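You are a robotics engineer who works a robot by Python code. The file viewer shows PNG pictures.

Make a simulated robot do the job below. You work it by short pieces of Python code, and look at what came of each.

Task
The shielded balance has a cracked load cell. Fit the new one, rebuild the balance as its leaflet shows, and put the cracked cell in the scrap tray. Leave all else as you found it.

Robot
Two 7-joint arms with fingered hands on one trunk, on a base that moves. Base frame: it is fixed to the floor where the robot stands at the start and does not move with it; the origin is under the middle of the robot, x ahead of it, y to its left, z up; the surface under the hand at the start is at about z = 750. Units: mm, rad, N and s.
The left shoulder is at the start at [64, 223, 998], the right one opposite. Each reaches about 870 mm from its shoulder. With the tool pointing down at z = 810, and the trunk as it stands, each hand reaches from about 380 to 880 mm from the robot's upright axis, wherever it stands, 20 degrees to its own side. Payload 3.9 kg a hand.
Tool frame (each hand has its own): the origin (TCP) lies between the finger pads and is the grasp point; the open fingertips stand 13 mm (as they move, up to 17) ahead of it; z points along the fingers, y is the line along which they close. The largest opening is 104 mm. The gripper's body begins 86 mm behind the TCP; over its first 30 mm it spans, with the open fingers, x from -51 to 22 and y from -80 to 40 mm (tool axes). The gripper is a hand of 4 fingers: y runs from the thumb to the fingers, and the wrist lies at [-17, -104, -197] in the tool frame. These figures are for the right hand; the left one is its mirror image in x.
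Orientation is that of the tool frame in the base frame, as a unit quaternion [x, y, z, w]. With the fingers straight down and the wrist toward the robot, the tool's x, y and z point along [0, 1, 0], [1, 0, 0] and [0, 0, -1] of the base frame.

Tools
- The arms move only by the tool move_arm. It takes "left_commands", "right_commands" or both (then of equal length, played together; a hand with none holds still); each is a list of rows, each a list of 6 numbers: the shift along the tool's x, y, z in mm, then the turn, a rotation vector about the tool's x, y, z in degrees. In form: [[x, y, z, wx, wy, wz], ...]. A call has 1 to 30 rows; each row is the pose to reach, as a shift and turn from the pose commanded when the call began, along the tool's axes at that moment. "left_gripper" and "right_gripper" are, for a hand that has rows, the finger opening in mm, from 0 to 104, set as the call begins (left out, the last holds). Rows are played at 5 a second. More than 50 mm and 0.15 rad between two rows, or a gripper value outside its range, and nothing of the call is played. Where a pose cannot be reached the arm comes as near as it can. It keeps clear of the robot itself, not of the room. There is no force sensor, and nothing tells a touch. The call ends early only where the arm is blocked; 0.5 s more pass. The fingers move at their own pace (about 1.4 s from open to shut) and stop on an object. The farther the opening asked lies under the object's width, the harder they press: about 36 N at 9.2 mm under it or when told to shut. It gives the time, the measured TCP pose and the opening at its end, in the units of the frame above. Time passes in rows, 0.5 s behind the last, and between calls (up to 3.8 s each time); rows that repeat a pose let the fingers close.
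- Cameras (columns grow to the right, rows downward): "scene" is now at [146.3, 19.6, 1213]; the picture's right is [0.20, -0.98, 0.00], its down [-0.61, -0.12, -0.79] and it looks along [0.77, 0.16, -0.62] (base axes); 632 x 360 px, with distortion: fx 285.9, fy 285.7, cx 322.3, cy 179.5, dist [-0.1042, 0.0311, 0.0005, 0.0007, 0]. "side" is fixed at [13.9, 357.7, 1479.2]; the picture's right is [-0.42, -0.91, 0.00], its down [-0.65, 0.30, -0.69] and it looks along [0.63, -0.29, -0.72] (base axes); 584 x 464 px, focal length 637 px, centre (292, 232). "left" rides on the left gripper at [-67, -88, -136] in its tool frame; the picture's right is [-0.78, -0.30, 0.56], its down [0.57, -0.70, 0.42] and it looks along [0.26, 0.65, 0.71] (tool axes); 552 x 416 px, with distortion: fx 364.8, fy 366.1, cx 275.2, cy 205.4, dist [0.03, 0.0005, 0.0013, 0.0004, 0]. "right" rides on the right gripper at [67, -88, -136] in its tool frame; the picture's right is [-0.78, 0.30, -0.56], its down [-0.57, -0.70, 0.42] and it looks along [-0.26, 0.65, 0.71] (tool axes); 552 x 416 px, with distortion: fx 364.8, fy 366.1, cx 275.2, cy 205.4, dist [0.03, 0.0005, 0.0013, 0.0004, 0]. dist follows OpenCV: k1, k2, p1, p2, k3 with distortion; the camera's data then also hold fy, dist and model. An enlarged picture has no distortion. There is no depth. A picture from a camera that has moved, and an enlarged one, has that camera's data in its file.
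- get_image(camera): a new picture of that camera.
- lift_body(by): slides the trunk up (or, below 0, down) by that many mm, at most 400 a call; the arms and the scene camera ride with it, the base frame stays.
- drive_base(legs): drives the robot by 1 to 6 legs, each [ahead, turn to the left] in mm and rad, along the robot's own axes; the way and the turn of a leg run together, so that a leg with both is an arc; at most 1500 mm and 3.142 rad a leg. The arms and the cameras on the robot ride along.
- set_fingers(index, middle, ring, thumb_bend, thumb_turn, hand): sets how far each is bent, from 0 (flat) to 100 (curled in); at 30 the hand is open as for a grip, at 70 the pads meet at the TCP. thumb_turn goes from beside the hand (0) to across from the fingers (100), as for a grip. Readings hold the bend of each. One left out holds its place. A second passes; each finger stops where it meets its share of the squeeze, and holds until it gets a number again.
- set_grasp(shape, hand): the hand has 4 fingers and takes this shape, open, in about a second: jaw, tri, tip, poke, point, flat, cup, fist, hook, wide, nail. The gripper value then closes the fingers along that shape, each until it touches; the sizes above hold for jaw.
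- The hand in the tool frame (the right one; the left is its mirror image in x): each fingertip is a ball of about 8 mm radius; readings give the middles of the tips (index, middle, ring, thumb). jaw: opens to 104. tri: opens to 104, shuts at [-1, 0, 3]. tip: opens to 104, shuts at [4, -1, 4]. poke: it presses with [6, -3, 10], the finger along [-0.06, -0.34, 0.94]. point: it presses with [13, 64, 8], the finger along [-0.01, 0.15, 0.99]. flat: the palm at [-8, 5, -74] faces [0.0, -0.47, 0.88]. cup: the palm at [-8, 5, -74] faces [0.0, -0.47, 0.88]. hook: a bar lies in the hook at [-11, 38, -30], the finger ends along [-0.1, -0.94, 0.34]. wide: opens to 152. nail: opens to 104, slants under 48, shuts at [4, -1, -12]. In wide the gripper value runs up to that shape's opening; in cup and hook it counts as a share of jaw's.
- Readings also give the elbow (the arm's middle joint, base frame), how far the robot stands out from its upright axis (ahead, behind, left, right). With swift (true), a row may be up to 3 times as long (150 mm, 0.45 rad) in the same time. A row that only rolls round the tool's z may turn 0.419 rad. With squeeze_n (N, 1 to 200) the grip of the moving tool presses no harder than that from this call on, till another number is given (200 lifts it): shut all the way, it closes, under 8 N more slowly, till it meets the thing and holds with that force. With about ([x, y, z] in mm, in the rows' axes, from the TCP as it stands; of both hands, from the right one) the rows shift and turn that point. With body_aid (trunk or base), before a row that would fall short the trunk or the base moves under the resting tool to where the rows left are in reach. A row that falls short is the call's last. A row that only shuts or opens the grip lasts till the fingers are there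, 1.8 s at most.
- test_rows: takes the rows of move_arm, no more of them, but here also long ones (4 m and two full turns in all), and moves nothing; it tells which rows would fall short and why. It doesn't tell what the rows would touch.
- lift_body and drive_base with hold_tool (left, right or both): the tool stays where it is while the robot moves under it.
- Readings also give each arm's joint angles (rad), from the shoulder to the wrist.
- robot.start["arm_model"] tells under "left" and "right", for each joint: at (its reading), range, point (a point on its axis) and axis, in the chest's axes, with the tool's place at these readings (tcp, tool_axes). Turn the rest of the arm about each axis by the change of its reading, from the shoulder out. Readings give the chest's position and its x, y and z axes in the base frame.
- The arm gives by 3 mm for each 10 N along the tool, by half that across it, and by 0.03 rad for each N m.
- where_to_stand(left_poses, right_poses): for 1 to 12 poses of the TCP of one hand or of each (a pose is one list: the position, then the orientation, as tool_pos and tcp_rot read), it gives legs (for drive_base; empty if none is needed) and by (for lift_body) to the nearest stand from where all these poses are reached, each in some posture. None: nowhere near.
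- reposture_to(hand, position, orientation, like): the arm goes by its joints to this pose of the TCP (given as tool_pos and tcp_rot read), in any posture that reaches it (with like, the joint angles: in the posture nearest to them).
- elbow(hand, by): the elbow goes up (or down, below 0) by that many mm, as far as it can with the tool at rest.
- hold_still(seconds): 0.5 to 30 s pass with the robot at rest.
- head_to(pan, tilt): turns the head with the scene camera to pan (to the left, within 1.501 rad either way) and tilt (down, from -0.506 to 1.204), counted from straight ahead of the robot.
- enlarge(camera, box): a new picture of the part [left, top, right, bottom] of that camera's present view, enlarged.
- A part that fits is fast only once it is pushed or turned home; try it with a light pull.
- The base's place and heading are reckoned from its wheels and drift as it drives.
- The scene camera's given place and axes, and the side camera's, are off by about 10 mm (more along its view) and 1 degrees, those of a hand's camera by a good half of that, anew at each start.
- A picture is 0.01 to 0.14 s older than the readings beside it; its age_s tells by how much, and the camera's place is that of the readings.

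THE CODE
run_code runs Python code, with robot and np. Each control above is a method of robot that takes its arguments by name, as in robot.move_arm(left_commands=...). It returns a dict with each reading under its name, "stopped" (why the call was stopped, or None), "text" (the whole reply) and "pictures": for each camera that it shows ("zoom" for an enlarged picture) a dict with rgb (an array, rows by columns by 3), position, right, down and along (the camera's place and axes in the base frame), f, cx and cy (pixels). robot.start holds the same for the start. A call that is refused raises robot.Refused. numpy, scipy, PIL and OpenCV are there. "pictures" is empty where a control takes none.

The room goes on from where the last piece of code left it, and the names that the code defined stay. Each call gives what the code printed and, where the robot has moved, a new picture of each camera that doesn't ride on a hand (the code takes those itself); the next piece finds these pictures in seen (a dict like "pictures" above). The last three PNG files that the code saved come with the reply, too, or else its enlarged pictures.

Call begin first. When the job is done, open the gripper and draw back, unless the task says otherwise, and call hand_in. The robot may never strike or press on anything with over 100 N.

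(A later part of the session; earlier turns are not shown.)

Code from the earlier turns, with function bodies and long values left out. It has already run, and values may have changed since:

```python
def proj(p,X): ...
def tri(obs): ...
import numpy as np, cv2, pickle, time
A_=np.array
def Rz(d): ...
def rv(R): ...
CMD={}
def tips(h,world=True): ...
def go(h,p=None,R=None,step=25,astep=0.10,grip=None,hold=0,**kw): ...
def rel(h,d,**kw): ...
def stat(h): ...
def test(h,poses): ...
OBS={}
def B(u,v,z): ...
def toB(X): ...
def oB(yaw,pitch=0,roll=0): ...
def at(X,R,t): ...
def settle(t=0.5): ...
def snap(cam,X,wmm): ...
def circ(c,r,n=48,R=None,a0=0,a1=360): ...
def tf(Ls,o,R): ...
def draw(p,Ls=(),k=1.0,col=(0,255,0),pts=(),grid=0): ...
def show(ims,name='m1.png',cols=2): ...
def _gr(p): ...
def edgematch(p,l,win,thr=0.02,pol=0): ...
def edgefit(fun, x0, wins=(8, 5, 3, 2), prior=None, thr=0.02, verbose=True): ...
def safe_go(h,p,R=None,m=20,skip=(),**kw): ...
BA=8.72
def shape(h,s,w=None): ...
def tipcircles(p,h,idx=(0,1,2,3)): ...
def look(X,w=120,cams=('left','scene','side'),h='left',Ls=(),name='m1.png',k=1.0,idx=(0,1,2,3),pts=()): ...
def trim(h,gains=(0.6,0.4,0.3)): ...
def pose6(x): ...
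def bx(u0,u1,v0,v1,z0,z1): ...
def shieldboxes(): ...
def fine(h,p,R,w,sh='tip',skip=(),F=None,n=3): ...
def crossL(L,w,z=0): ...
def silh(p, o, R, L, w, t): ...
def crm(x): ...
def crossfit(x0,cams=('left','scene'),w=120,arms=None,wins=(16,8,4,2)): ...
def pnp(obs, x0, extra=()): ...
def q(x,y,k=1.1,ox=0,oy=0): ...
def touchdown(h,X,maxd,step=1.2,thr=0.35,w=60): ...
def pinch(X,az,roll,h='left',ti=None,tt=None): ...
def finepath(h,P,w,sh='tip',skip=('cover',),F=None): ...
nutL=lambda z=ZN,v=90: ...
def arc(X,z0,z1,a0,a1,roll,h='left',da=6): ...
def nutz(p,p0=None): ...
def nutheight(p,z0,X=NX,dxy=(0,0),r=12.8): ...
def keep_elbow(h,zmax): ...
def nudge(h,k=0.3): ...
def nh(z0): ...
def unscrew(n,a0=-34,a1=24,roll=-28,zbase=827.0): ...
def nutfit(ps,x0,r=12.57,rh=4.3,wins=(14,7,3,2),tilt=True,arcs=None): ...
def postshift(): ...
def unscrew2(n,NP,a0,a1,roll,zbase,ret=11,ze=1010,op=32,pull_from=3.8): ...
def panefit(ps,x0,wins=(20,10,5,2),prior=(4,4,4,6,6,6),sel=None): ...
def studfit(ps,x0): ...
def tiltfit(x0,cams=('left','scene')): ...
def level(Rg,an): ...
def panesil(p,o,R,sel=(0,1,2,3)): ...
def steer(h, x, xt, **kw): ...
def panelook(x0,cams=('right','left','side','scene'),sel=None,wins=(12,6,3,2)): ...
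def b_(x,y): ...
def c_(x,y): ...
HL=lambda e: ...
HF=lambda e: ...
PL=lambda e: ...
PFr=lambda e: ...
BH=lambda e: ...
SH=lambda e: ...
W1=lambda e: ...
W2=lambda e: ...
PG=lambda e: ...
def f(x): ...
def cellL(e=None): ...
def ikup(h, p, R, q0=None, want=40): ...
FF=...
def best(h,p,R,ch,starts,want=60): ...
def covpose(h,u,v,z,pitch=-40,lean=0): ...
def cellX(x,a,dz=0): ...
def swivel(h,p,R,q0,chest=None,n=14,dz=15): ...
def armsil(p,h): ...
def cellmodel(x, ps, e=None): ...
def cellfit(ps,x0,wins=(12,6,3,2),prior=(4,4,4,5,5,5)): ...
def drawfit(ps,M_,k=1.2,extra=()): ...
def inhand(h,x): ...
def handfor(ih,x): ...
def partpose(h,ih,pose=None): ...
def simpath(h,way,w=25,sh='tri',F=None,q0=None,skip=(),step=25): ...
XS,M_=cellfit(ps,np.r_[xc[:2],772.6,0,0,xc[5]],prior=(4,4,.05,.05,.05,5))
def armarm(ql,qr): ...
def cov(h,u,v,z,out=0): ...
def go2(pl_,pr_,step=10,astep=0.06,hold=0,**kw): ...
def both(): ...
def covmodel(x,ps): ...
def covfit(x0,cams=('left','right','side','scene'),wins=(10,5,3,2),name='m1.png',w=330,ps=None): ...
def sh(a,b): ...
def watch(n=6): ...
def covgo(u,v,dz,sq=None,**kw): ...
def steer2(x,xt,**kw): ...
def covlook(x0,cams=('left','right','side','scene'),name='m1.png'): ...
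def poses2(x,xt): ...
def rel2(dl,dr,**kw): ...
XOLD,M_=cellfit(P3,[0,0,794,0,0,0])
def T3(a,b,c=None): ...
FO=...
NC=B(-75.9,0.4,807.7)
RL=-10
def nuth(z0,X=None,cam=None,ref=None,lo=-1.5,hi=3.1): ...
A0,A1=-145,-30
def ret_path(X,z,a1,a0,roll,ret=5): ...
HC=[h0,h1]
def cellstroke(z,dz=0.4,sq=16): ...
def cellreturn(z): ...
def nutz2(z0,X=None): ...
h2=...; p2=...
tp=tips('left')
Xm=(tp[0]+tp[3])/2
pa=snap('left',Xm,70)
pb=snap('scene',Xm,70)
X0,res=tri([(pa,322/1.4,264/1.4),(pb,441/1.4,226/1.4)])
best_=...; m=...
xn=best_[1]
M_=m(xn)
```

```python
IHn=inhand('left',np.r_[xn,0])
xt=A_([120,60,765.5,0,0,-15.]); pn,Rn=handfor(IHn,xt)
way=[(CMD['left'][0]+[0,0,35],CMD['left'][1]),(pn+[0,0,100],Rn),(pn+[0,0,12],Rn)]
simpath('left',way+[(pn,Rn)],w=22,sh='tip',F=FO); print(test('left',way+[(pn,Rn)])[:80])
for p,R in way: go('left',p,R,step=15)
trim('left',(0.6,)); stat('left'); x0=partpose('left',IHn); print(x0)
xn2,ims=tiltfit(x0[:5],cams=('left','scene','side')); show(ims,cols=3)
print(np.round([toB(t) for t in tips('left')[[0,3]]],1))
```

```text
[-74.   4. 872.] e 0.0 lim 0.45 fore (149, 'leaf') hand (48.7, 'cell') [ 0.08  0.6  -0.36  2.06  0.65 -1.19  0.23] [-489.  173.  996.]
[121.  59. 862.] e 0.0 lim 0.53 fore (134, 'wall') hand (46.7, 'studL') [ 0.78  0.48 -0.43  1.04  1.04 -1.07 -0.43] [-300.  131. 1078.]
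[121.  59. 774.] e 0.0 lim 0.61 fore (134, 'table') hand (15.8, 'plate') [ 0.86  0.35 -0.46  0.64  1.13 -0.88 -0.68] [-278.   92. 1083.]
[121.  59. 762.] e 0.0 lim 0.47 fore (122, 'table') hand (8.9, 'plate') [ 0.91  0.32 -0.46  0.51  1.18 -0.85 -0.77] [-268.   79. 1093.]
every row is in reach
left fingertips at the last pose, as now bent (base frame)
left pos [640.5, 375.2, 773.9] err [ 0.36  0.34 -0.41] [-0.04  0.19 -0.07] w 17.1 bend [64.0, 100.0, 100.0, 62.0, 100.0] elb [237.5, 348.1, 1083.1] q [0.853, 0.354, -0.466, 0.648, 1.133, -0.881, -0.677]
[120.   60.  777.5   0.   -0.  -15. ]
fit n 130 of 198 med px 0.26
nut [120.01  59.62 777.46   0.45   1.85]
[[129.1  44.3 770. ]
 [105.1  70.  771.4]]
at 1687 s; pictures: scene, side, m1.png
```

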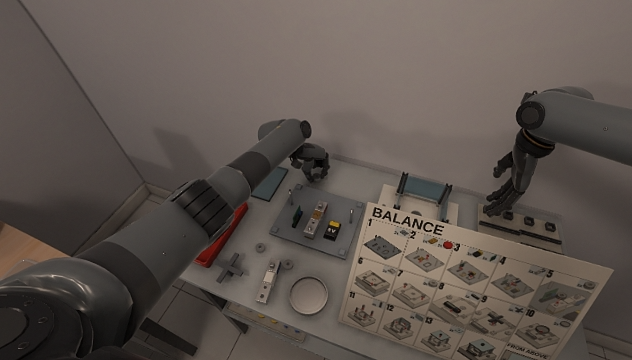

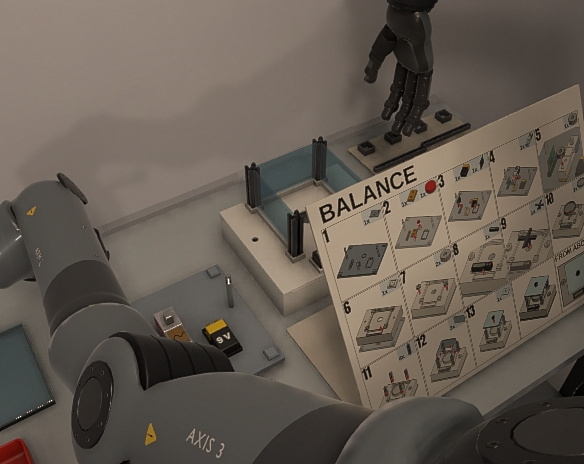

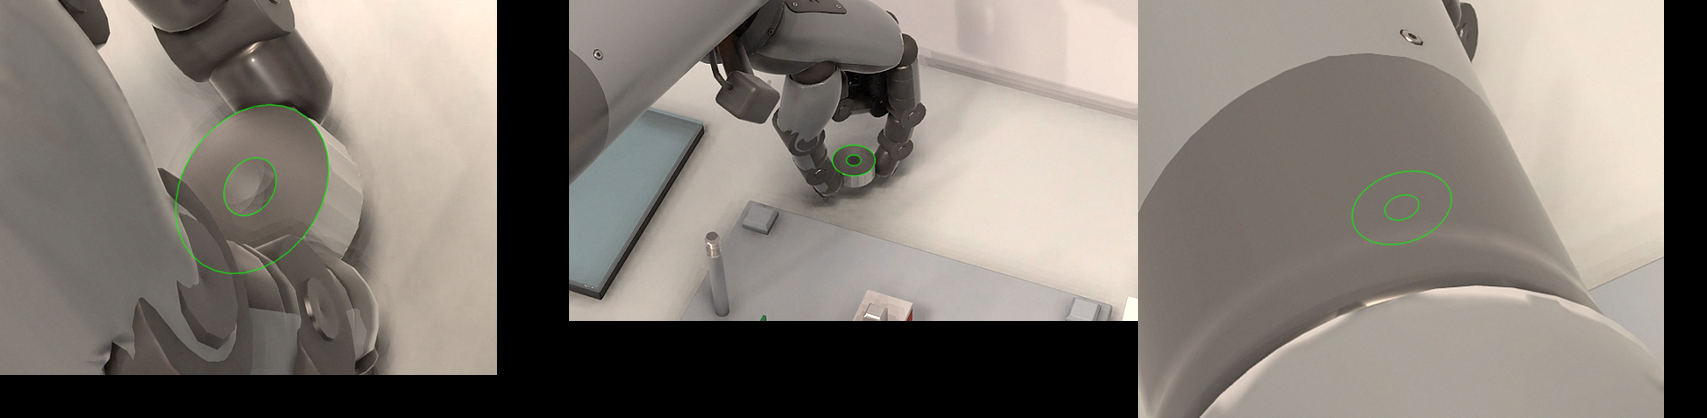

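```python
rel('left',[0,0,-9.6],step=3); settle(); print(np.round([toB(t) for t in tips('left')[[0,3]]],1))
go('left',grip=0,squeeze_n=2,hold=3); go('left',grip=31,hold=2,squeeze_n=20)
rel('left',[0,0,25],step=6); settle()
Pn=[snap(c,B(120,60,765.5),70) for c in('left','scene')]
xnC,Mn=nutfit(Pn,[120,60,765.5,0,0],tilt=False); show(drawfit(Pn,Mn,1.0))
rel('left',[0,0,85],step=20)
FO['nutC']=bx(xnC[0]-13,xnC[0]+13,xnC[1]-13,xnC[1]+13,751,766); FO['nutL']=FF['nutL']; FO['nutR']=FF['nutR']
# grip poses for the cell with three fingers
tcl=A_([0.8,-0.7,3.7])
for a in(-55,-57,-60):
  for yaw in(-90,90):
    p,R=at(cellX(np.r_[XOLD[:3],0,0,0],a,-7),oB(yaw),tcl); print(a,yaw,fine('left',p,R,33,'tri',F=FO,skip=('cell',)),fine('left',p,R,22,'tri',F=FO,skip=('cell',)))
```

```text
[[128.5  44.3 760.7]
 [104.5  70.  762.1]]
fit n 98 of 132 med px 1.02
nut [118.97  59.52 765.46  -0.    -0.  ]
-55 -90 [(-2.0, 'pcb'), (1.8, 'batt'), (10.2, 'plate')] [(2.7, 'pcb'), (4.8, 'batt'), (10.2, 'plate')]
-55 90 [(-8.0, 'pcb'), (-2.0, 'leaf'), (4.4, 'batt')] [(-4.5, 'pcb'), (-2.0, 'leaf'), (9.7, 'batt')]
-57 -90 [(-2.0, 'pcb'), (1.8, 'batt'), (10.2, 'plate')] [(2.7, 'pcb'), (4.8, 'batt'), (10.2, 'plate')]
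-57 90 [(-8.0, 'pcb'), (-3.3, 'leaf'), (4.4, 'batt')] [(-4.5, 'pcb'), (-3.3, 'leaf'), (9.7, 'batt')]
-60 -90 [(-2.0, 'pcb'), (1.8, 'batt'), (10.2, 'plate')] [(2.7, 'pcb'), (4.8, 'batt'), (10.2, 'plate')]
-60 90 [(-7.6, 'pcb'), (-5.2, 'leaf'), (4.4, 'batt')] [(-5.2, 'leaf'), (-4.3, 'pcb'), (9.7, 'batt')]
at 1694 s; pictures: scene, side, m1.png
```

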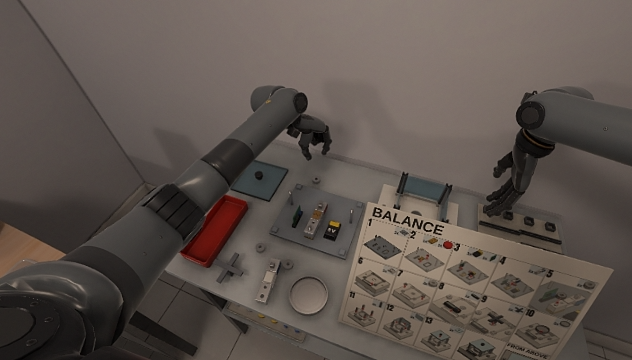

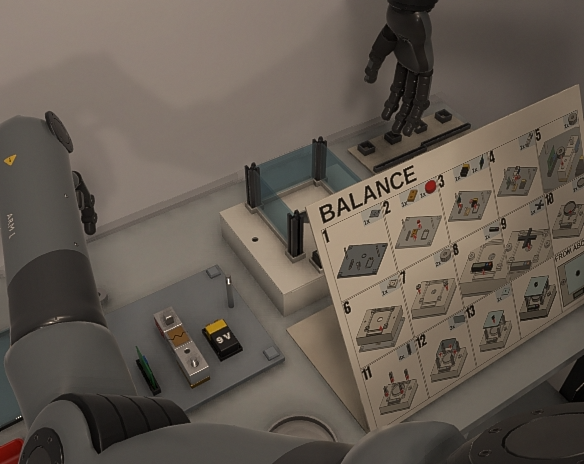

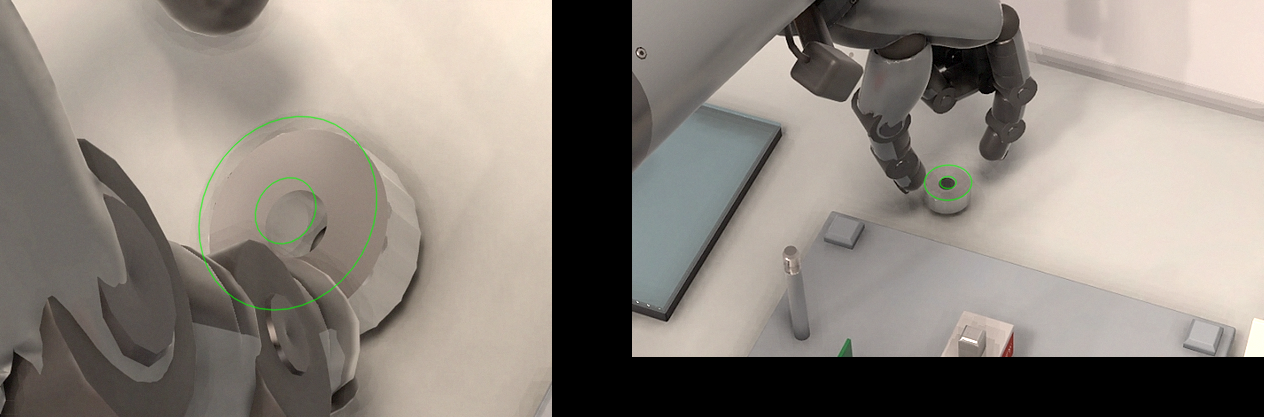

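```python
FO['pcb']=bx(-69,-20,50.5,53.5,766,806.5); FO['chips']=bx(-60,-24,45,51,775,797); FO['batt']=bx(-70,-20,-67,-40,766,781.5); FO['batth']=bx(-73,-16,-70,-37,766,773)
XO=np.r_[-1.2,0.5,793.5,0,0,0.1]
pO,RO=at(cellX(XO,-55,-6.5),oB(-90,-3),tcl); print(fine('left',pO,RO,30,'tri',F=FO,skip=('cell',)))
safe_go('left',B(-40,10,880),oB(-70),skip=('wall',)); shape('left','tri',32)
go('left',pO+[0,0,60],RO,step=15); keep_elbow('left',1050); go('left',pO+[0,0,26],RO,step=8); trim('left',(0.6,0.3)); stat('left')
print(np.round([toB(t) for t in tips('left')],1))
look(cellX(XO,-55,5),150,cams=('left','scene','side'),k=1.3,Ls=tf(cellL(),*pose6(XO))[:8],idx=(0,1,3));
```

```text
[(3.7, 'batt'), (5.3, 'chips'), (6.5, 'pcb')]
left pos [473.3, 288.2, 816.0] err [ 0.07 -0.43 -0.66] [-0.12 -0.12 -0.12] w 30.8 bend [58.0, 58.0, 95.0, 58.0, 100.0] elb [123.5, 417.1, 1040.7] q [0.471, 0.651, -0.546, 1.583, 1.332, -1.388, -1.136]
[[-65.7 -25.1 810.8]
 [-46.7 -25.  810.7]
 [-26.9   3.4 870.6]
 [-57.2  24.3 814. ]]
at 1705 s; pictures: scene, side, m1.png
```

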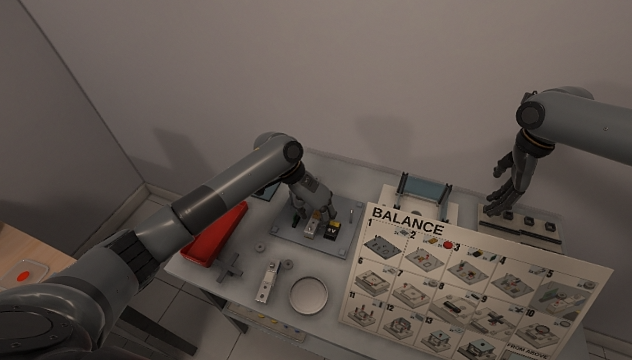

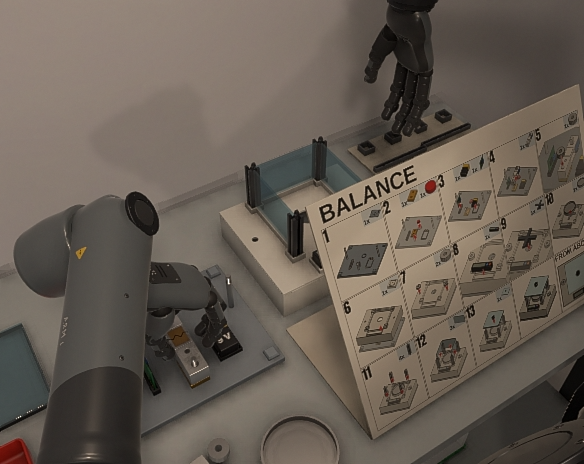

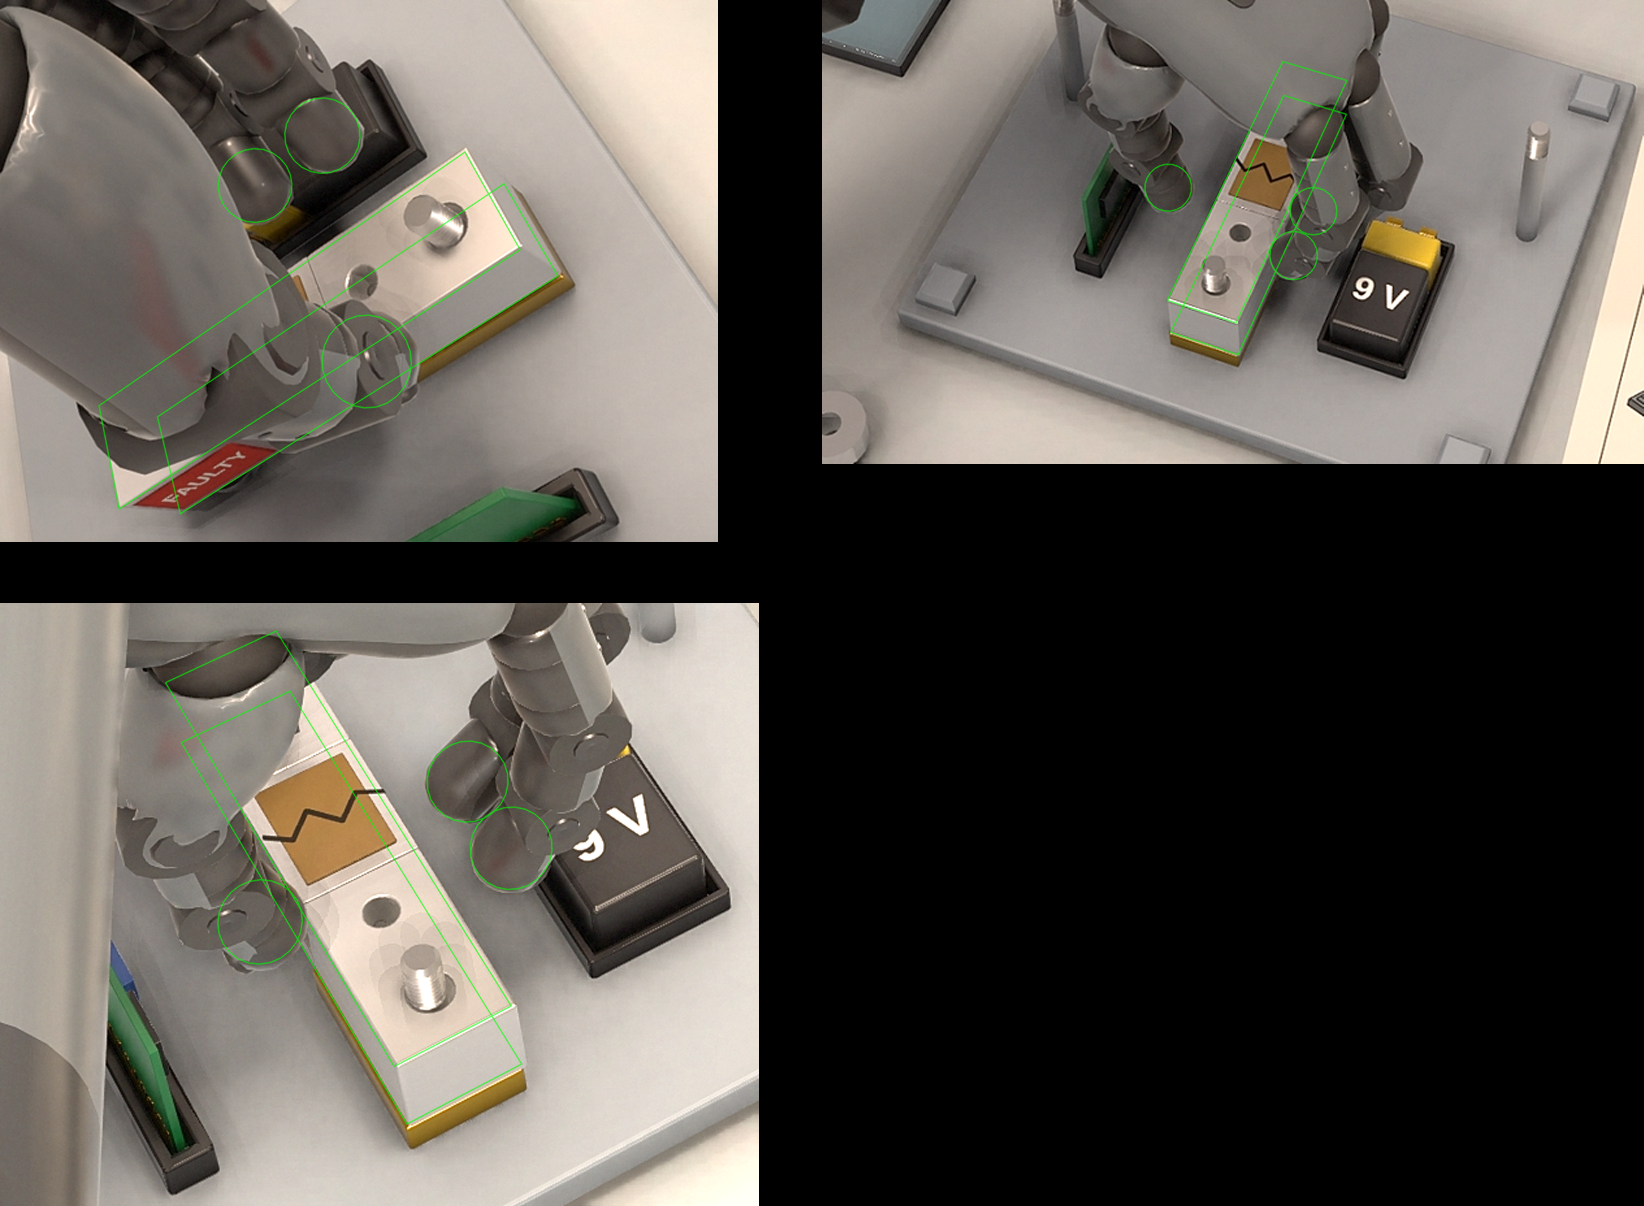

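```python
go('left',pO,RO,step=5); trim('left',(0.6,)); print(np.round([toB(t) for t in tips('left')],1))
pa=snap('side',cellX(XO,-55,5),150)
go('left',grip=0,squeeze_n=22); settle(); stat('left')
rel('left',[0,0,11],step=2.5); settle(); stat('left')
x0=XO+[0,0,10,0,0,0]; cc=cellX(x0,-45,-8)
P3=[snap('left',cc,150),snap('scene',cc,160),snap('side',cc,150)]
xc,M_=cellfit(P3,x0); show(drawfit(P3,M_)+[draw(pa,[],1.1)])
```

```text
[[-65.  -25.2 784.5]
 [-46.  -25.1 784.4]
 [-26.2   3.3 844.3]
 [-56.6  24.2 787.7]]
left pos [473.8, 288.6, 789.5] err [ 0.57 -0.03 -1.16] [-0.12 -0.12 -0.12] w 20.0 bend [62.0, 62.0, 100.0, 62.0, 100.0] elb [124.5, 410.7, 1034.6] q [0.469, 0.623, -0.569, 1.513, 1.316, -1.349, -1.187]
left pos [472.9, 288.8, 799.6] err [-0.33  0.17 -2.06] [-0.12 -0.12 -0.23] w 19.7 bend [62.0, 62.0, 100.0, 62.0, 100.0] elb [123.6, 415.1, 1037.8] q [0.468, 0.635, -0.56, 1.546, 1.319, -1.365, -1.162]
fit n 458 of 675 med px 0.79
cell [ -1.31  -1.65 802.98   1.34   0.8   -0.93]
at 1711 s; pictures: scene, side, m1.png
```

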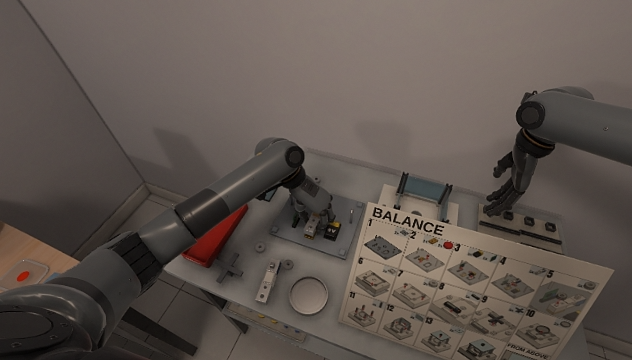

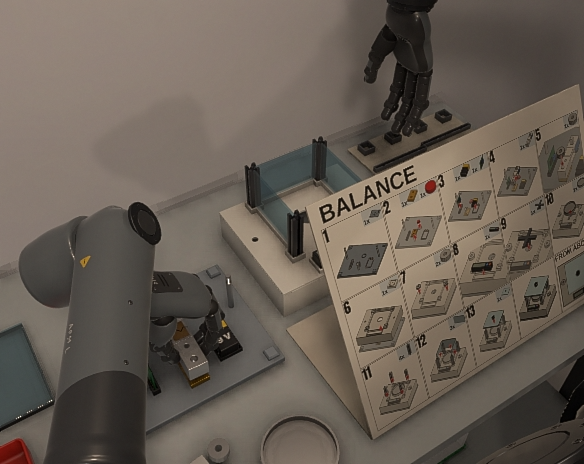

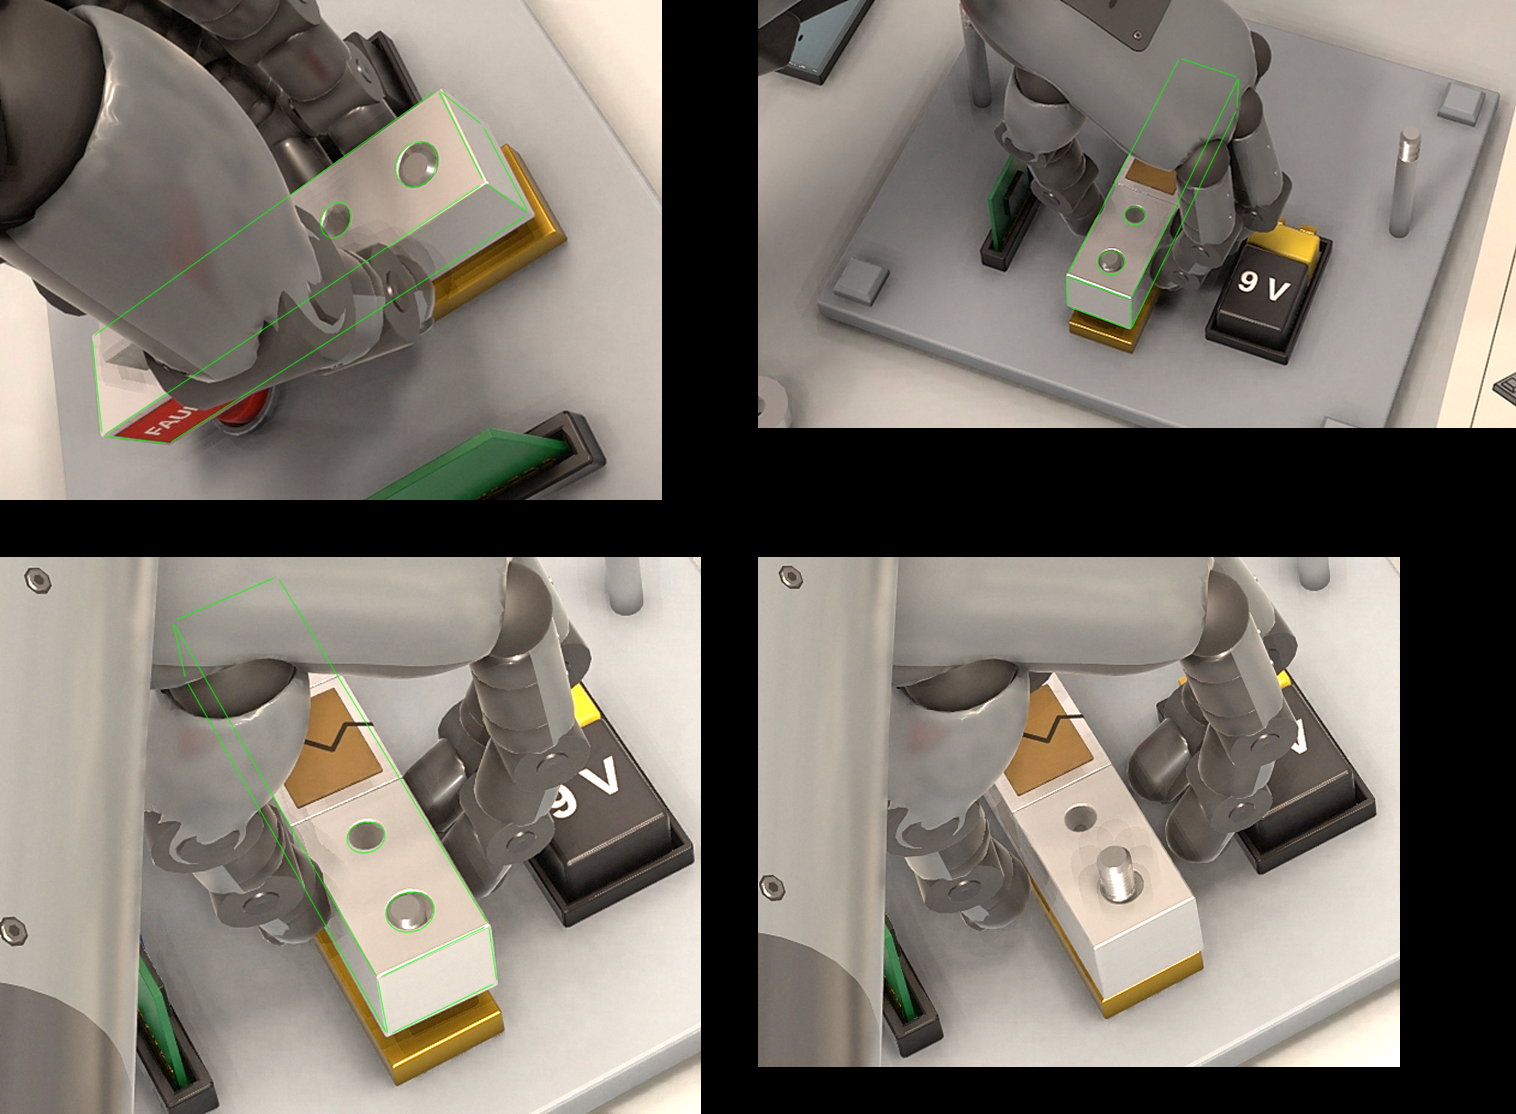

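```python
IHO=inhand('left',xc)
rel('left',[0,0,28],step=3.5); rel('left',[0,0,42],step=12); stat('left')
XOP=A_([-48,160,772.6,0,0,0.]); pP,RP=handfor(IHO,XOP)
way=[(pP+[0,0,100],RP),(pP+[0,0,14],RP)]
simpath('left',way+[(pP,RP)],w=31,sh='tri',F=FO); print(fine('left',pP,RP,31,'tri',F=FO)); print(test('left',way+[(pP,RP)])[:80])
P3=[snap(c,B(-35,0,775),200) for c in('scene','side')]; show([draw(p,[],1.3) for p in P3])
```

```text
left pos [472.0, 287.0, 871.9] err [-1.23 -1.63  0.24] [-0.12 -0.12 -0.23] w 20.0 bend [62.0, 62.0, 100.0, 62.0, 100.0] elb [125.8, 429.7, 1053.5] q [0.494, 0.7, -0.492, 1.7, 1.375, -1.47, -1.04]
[-104.  160.  870.] e 0.0 lim 0.46 fore (189, 'leaf') hand (52.1, 'pcb') [ 0.3   0.93 -0.24  1.64  1.57 -1.55 -1.35] [-444.  246. 1079.]
[-104.  160.  784.] e 0.0 lim 0.48 fore (147, 'table') hand (11.3, 'tray') [ 0.31  0.82 -0.34  1.44  1.49 -1.44 -1.5 ] [-435.  225. 1056.]
[-104.  160.  770.] e 0.0 lim 0.58 fore (133, 'table') hand (3.3, 'tray') [ 0.31  0.8  -0.36  1.4   1.48 -1.43 -1.53] [-432.  220. 1052.]
[(3.3, 'tray'), (7.2, 'plate'), (25.0, 'nutL')]
every row is in reach
left fingertips at the last pose, as now bent (base frame)
at 1714 s; pictures: scene, side, m1.png
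```

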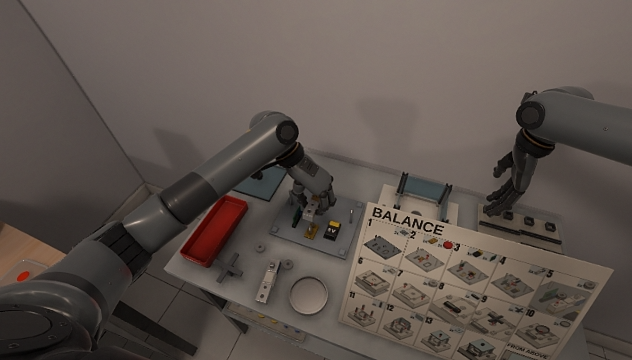

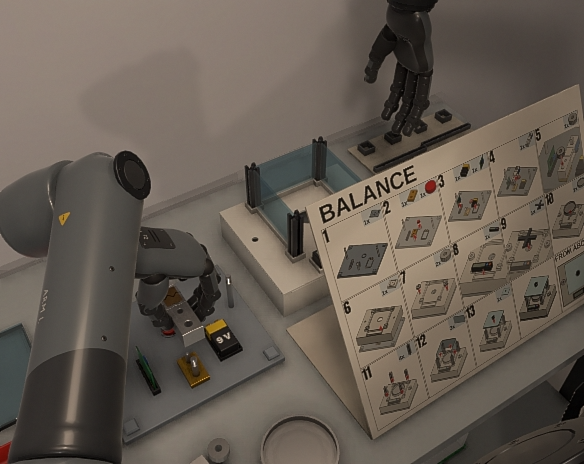

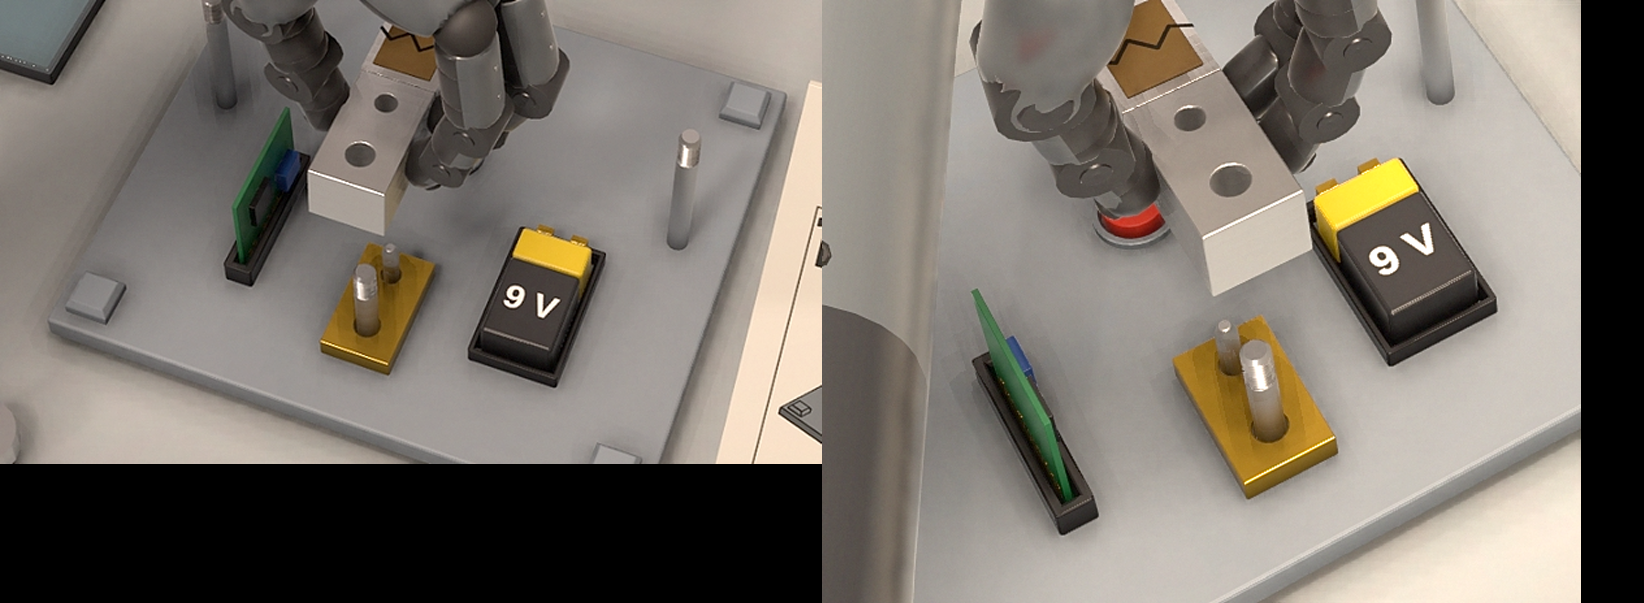

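```python
XOP=A_([-52,158,772.6,0,0,0.]); pP,RP=handfor(IHO,XOP)
go('left',pP+[0,0,100],RP,step=18); go('left',pP+[0,0,30],RP,step=15); trim('left',(0.6,))
x0=partpose('left',IHO); cc=cellX(x0,-45,-8)
P3=[snap('left',cc,170),snap('scene',cc,200)]
xc,M_=cellfit(P3,x0); IHO=inhand('left',xc); ims=drawfit(P3,M_)
pP,RP=handfor(IHO,XOP); print(fine('left',pP,RP,30,'tri',F=FO))
go('left',pP+[0,0,2],RP,step=6); settle()
x0=partpose('left',IHO); cc=cellX(x0,-45,-8)
P3=[snap('left',cc,170),snap('scene',cc,200)]
xc,M_=cellfit(P3,x0); show(ims+drawfit(P3,M_)); stat('left')
```

```text
fit n 354 of 450 med px 0.63
cell [-53.88 159.48 803.03  -0.25   1.82   1.73]
[(4.8, 'plate'), (5.0, 'tray'), (21.0, 'nutL')]
fit n 361 of 450 med px 0.6
cell [-50.46 160.37 774.43   0.03   0.11   0.06]
left pos [401.3, 440.1, 769.3] err [ 0.29  1.84 -1.04] [ 0.32  0.21 -0.04] w 20.0 bend [62.0, 62.0, 100.0, 62.0, 100.0] elb [62.2, 449.4, 1051.3] q [0.29, 0.813, -0.353, 1.438, 1.471, -1.417, -1.553]
at 1722 s; pictures: scene, side, m1.png
```

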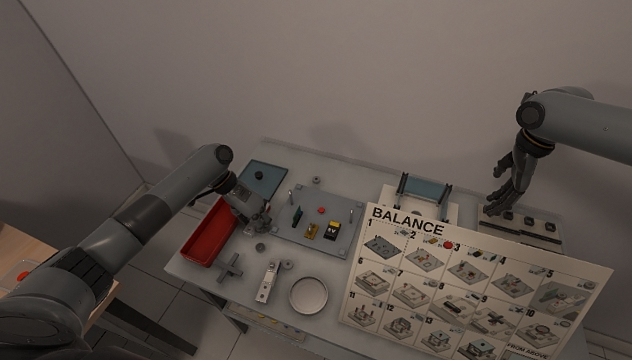

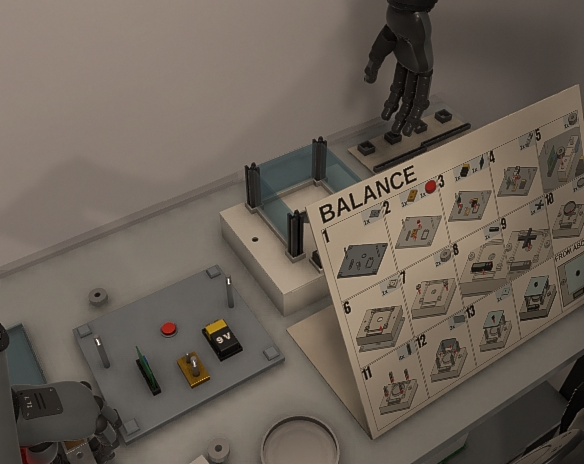

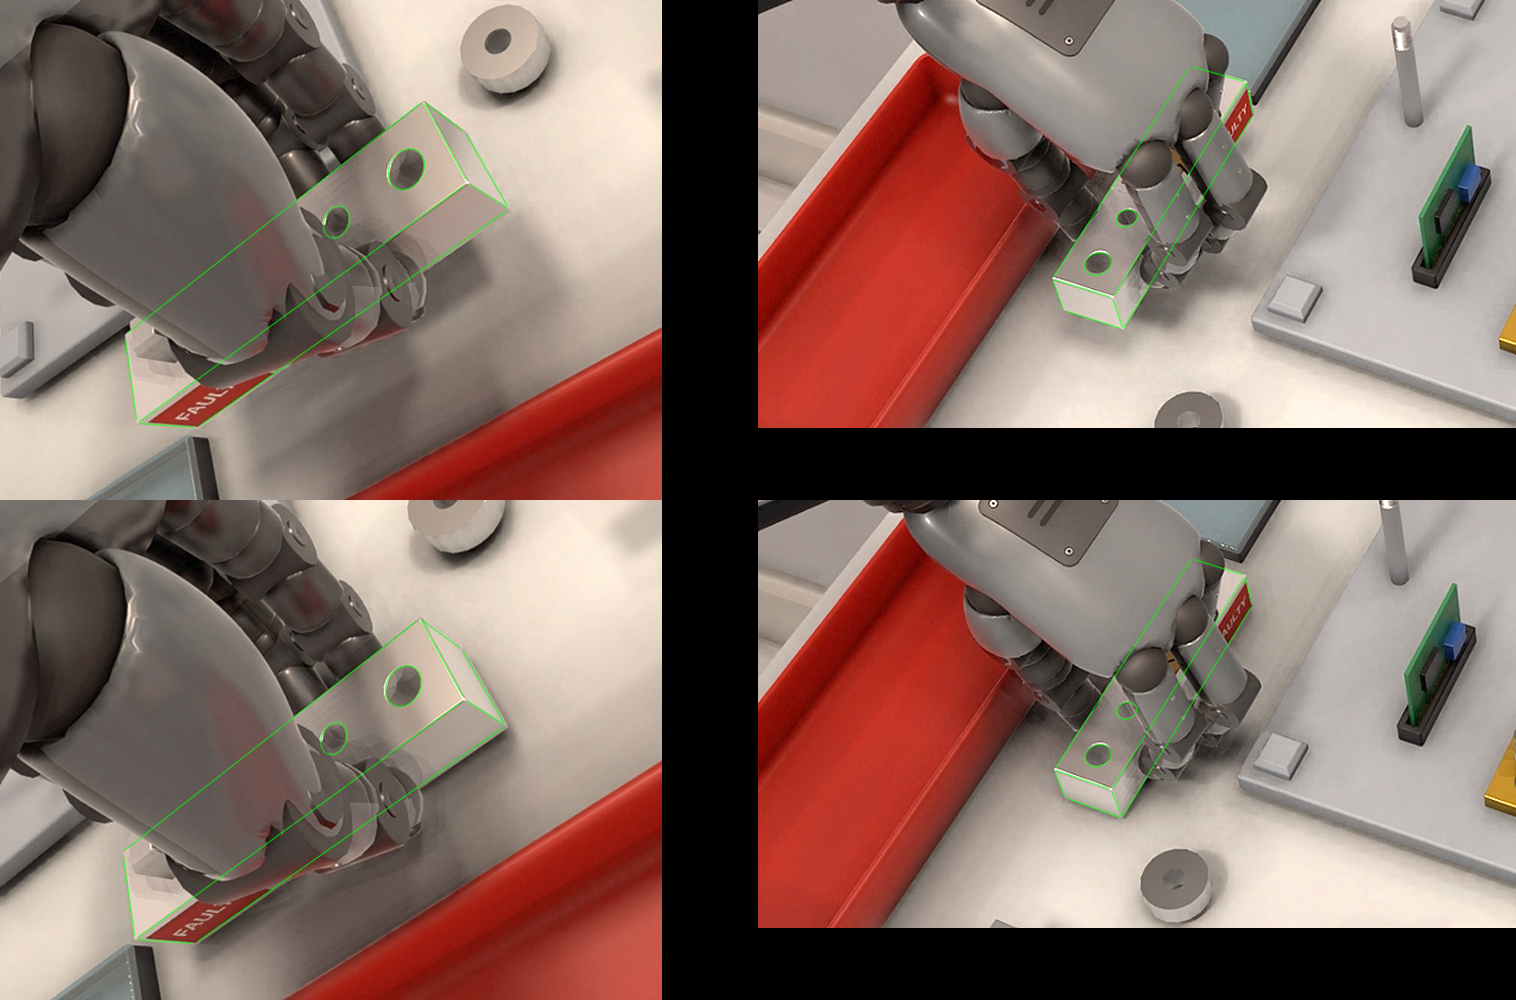

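```python
rel('left',Rz(BA)@[0,-2,-0.5]); rel('left',[0,0,-2.2],step=1.2); go('left',grip=29,hold=2); rel('left',[0,0,25],step=6); rel('left',[0,0,70],step=18); settle()
P3=[snap('left',cellX(XOP,-35,-8),190),snap('scene',cellX(XOP,-35,-8),200)]
XOP,M_=cellfit(P3,np.r_[xc[0],xc[1]-2,772.6,0,0,0],prior=(4,4,.5,.05,.05,5)); ims=drawfit(P3,M_,1.0)
FO['oldcell']=(cellX(XOP,-31.5,-3),Rz(BA+XOP[5]),A_([55,13,18.])); OBS['oldcell']=FO['oldcell']; FO.pop('cell'); FO.pop('peg')
Ps=[snap(c,B(-65,0,790),70) for c in('scene','side','left')]
show(ims,'m0.png'); show([draw(p,[],1.4,pts=[B(-75.9,0.4,804),B(-53.9,0.4,786)]) for p in Ps])
```

```text
fit n 400 of 450 med px 0.52
cell [-50.64 157.85 772.96   0.02  -0.26  -0.42]
at 1728 s; pictures: scene, side, m0.png, m1.png
```

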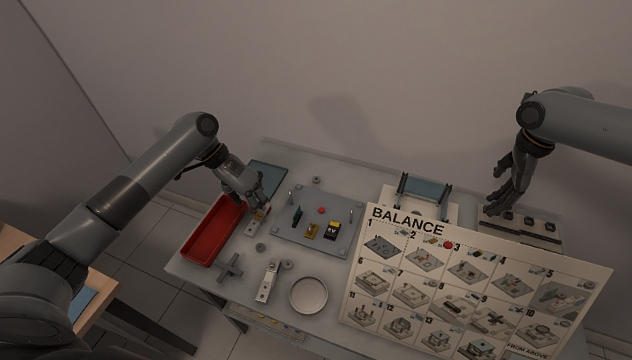

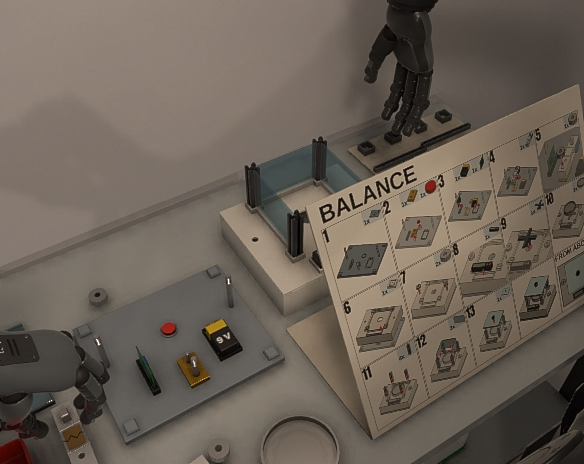

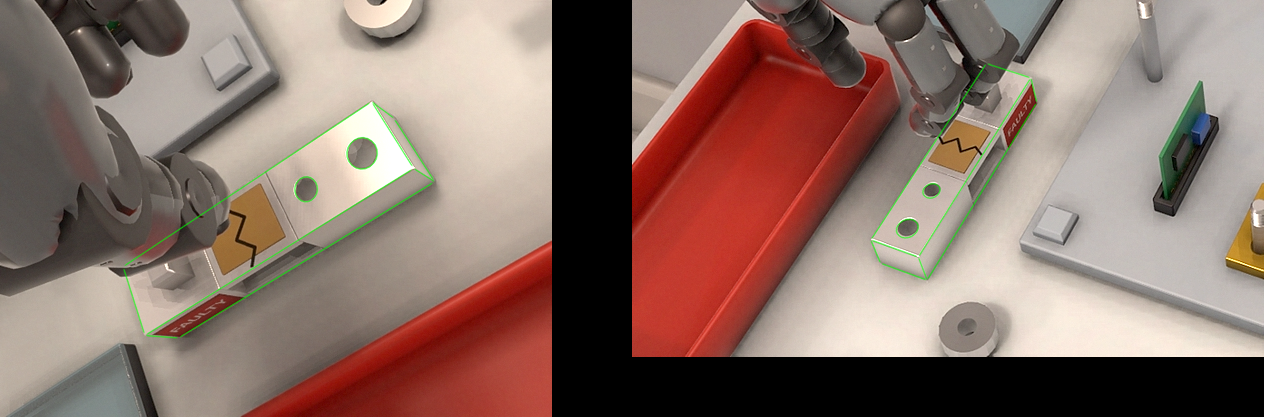

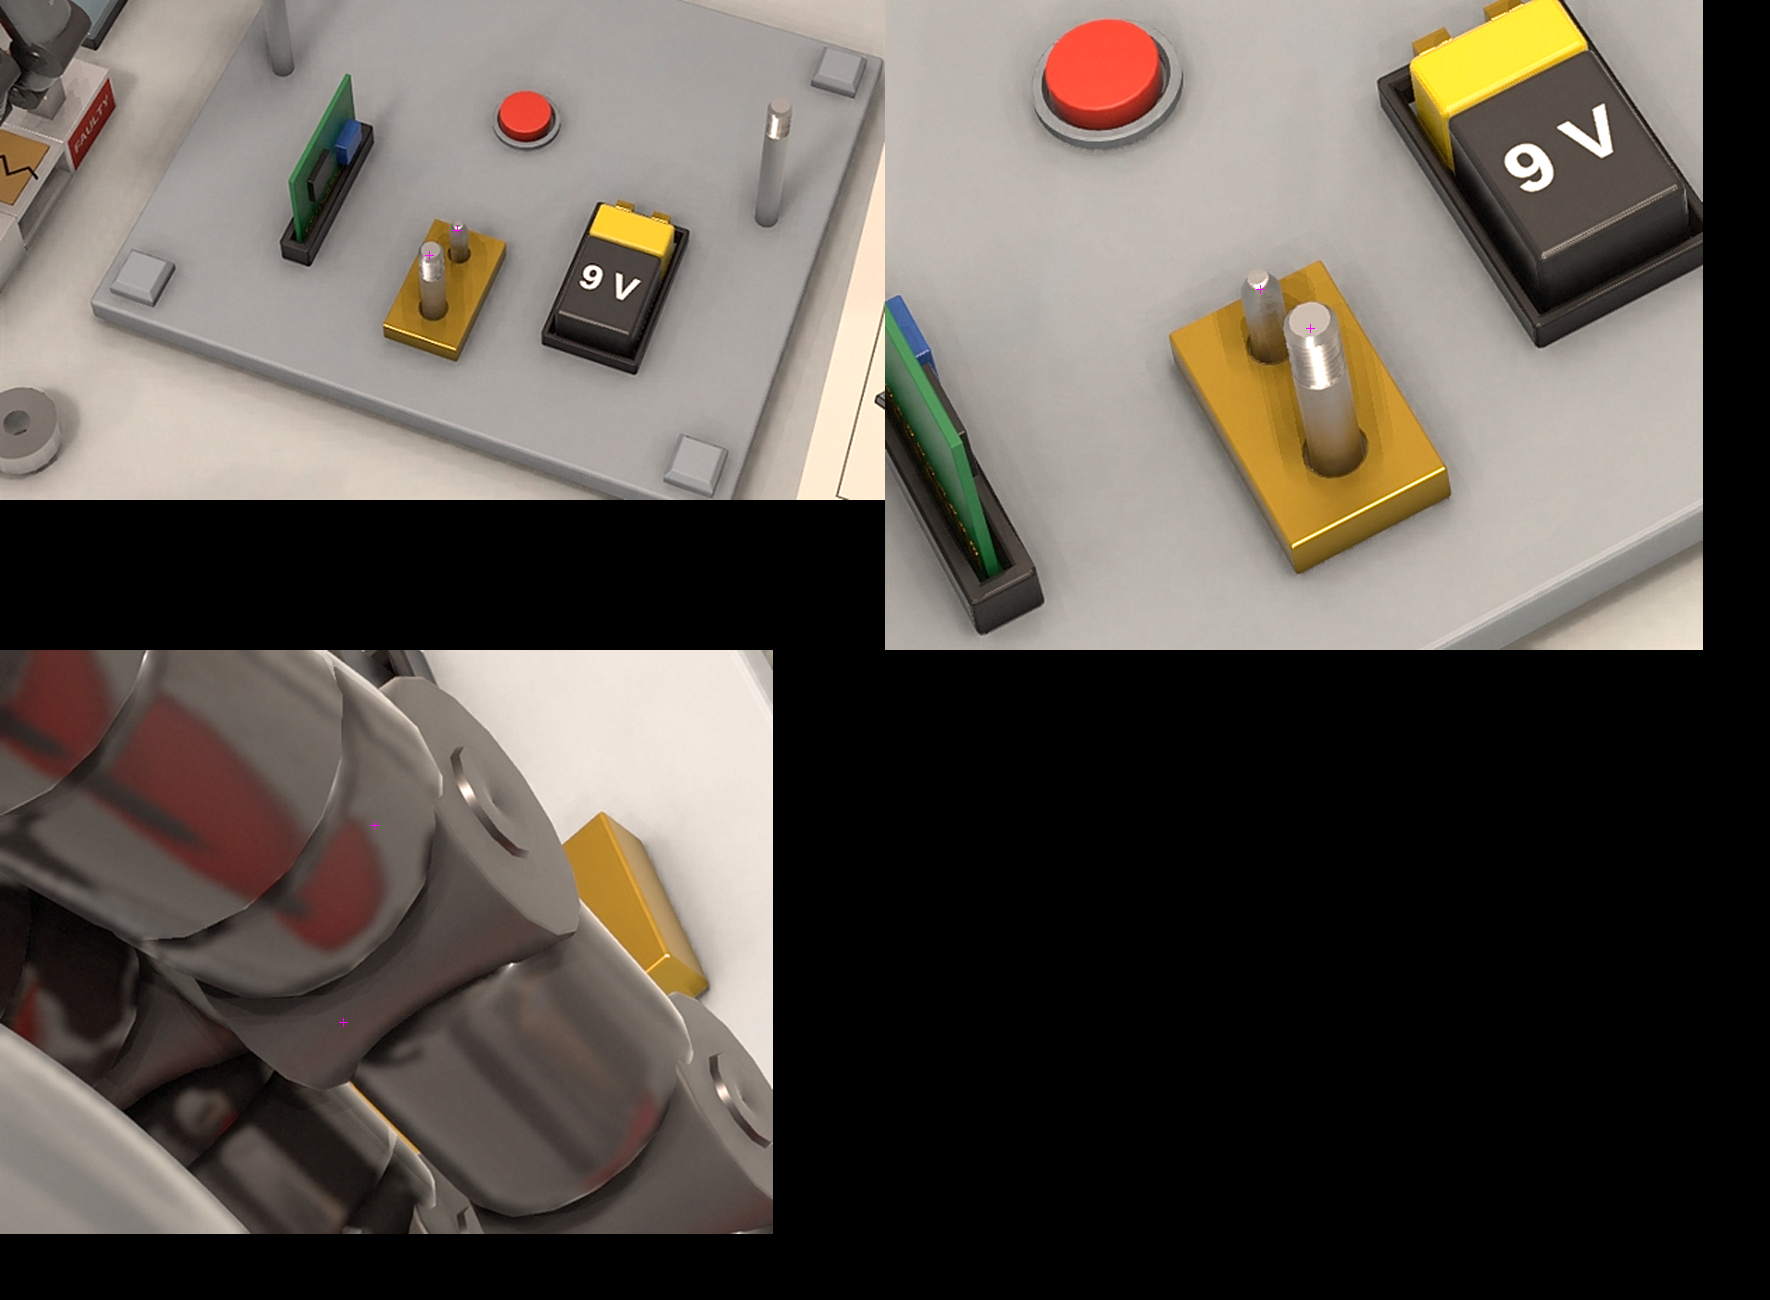

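```python
XS=np.r_[XS[:2],772.7,0,0,XS[5]]
pG,RG=at(cellX(XS,-55,-7),oB(XS[5]-90,-3),tcl)
way=[(pG+[0,0,95],RG),(pG+[0,0,24],RG)]
simpath('left',way+[(pG,RG)],w=34,sh='tri',F=FO,skip=('newcell',)); print(test('left',way+[(pG,RG)])[:200])
go('left',*way[0],step=18,grip=35); stat('left'); go('left',*way[1],step=12); trim('left',(0.6,0.3)); stat('left')
cc=cellX(XS,-45,-8); P3=[snap('left',cc,170),snap('scene',cc,200)]
xc,M_=cellfit(P3,XS,prior=(4,4,.5,.05,.05,5)); show(drawfit(P3,M_,extra=tipcircles(P3[0],'left',(0,1,3))))
print(np.round([toB(t) for t in tips('left')],1))
```

```text
[-255.   43.  864.] e 0.0 lim 0.15 fore (227, 'table') hand (62.9, 'oldcell') [-0.27  0.98 -0.16  2.36  1.34 -1.32 -0.94] [-586.  246. 1073.]
[-255.   43.  793.] e 0.0 lim 0.2 fore (158, 'table') hand (22.6, 'pan') [-0.25  0.91 -0.31  2.21  1.23 -1.22 -1.05] [-585.  231. 1054.]
[-255.   43.  769.] e 0.0 lim 0.37 fore (134, 'table') hand (6.2, 'pan') [-0.24  0.88 -0.35  2.14  1.2  -1.19 -1.09] [-583.  225. 1047.]
every row is in reach
left fingertips at the last pose, as now bent (base frame): [[269.0, 278.0, 765.0], [288.0, 284.0, 765.0], [299.0, 314.0, 824.0], [265.0, 325.0, 768.0]]
left pos [271.9, 301.8, 866.6] err [0.48 0.58 2.24] [-0.07 -0.21  0.18] w 34.7 bend [57.0, 57.0, 95.0, 57.0, 100.0] elb [-87.5, 456.7, 1076.5] q [-0.264, 0.991, -0.162, 2.367, 1.344, -1.309, -0.929]
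left pos [271.5, 303.1, 793.4] err [0.08 1.88 0.04] [ 0.02 -0.08  0.07] w 34.7 bend [57.0, 57.0, 95.0, 57.0, 100.0] elb [-80.9, 442.9, 1059.2] q [-0.25, 0.929, -0.316, 2.208, 1.243, -1.204, -1.045]
fit n 354 of 450 med px 0.55
cell [-198.92   51.4   771.94   -0.     -0.44    7.65]
[[-259.    18.4  788.2]
 [-239.3   21.5  788.3]
 [-225.3   52.3  847.7]
 [-257.6   69.7  791.6]]
at 1735 s; pictures: scene, side, m1.png
```

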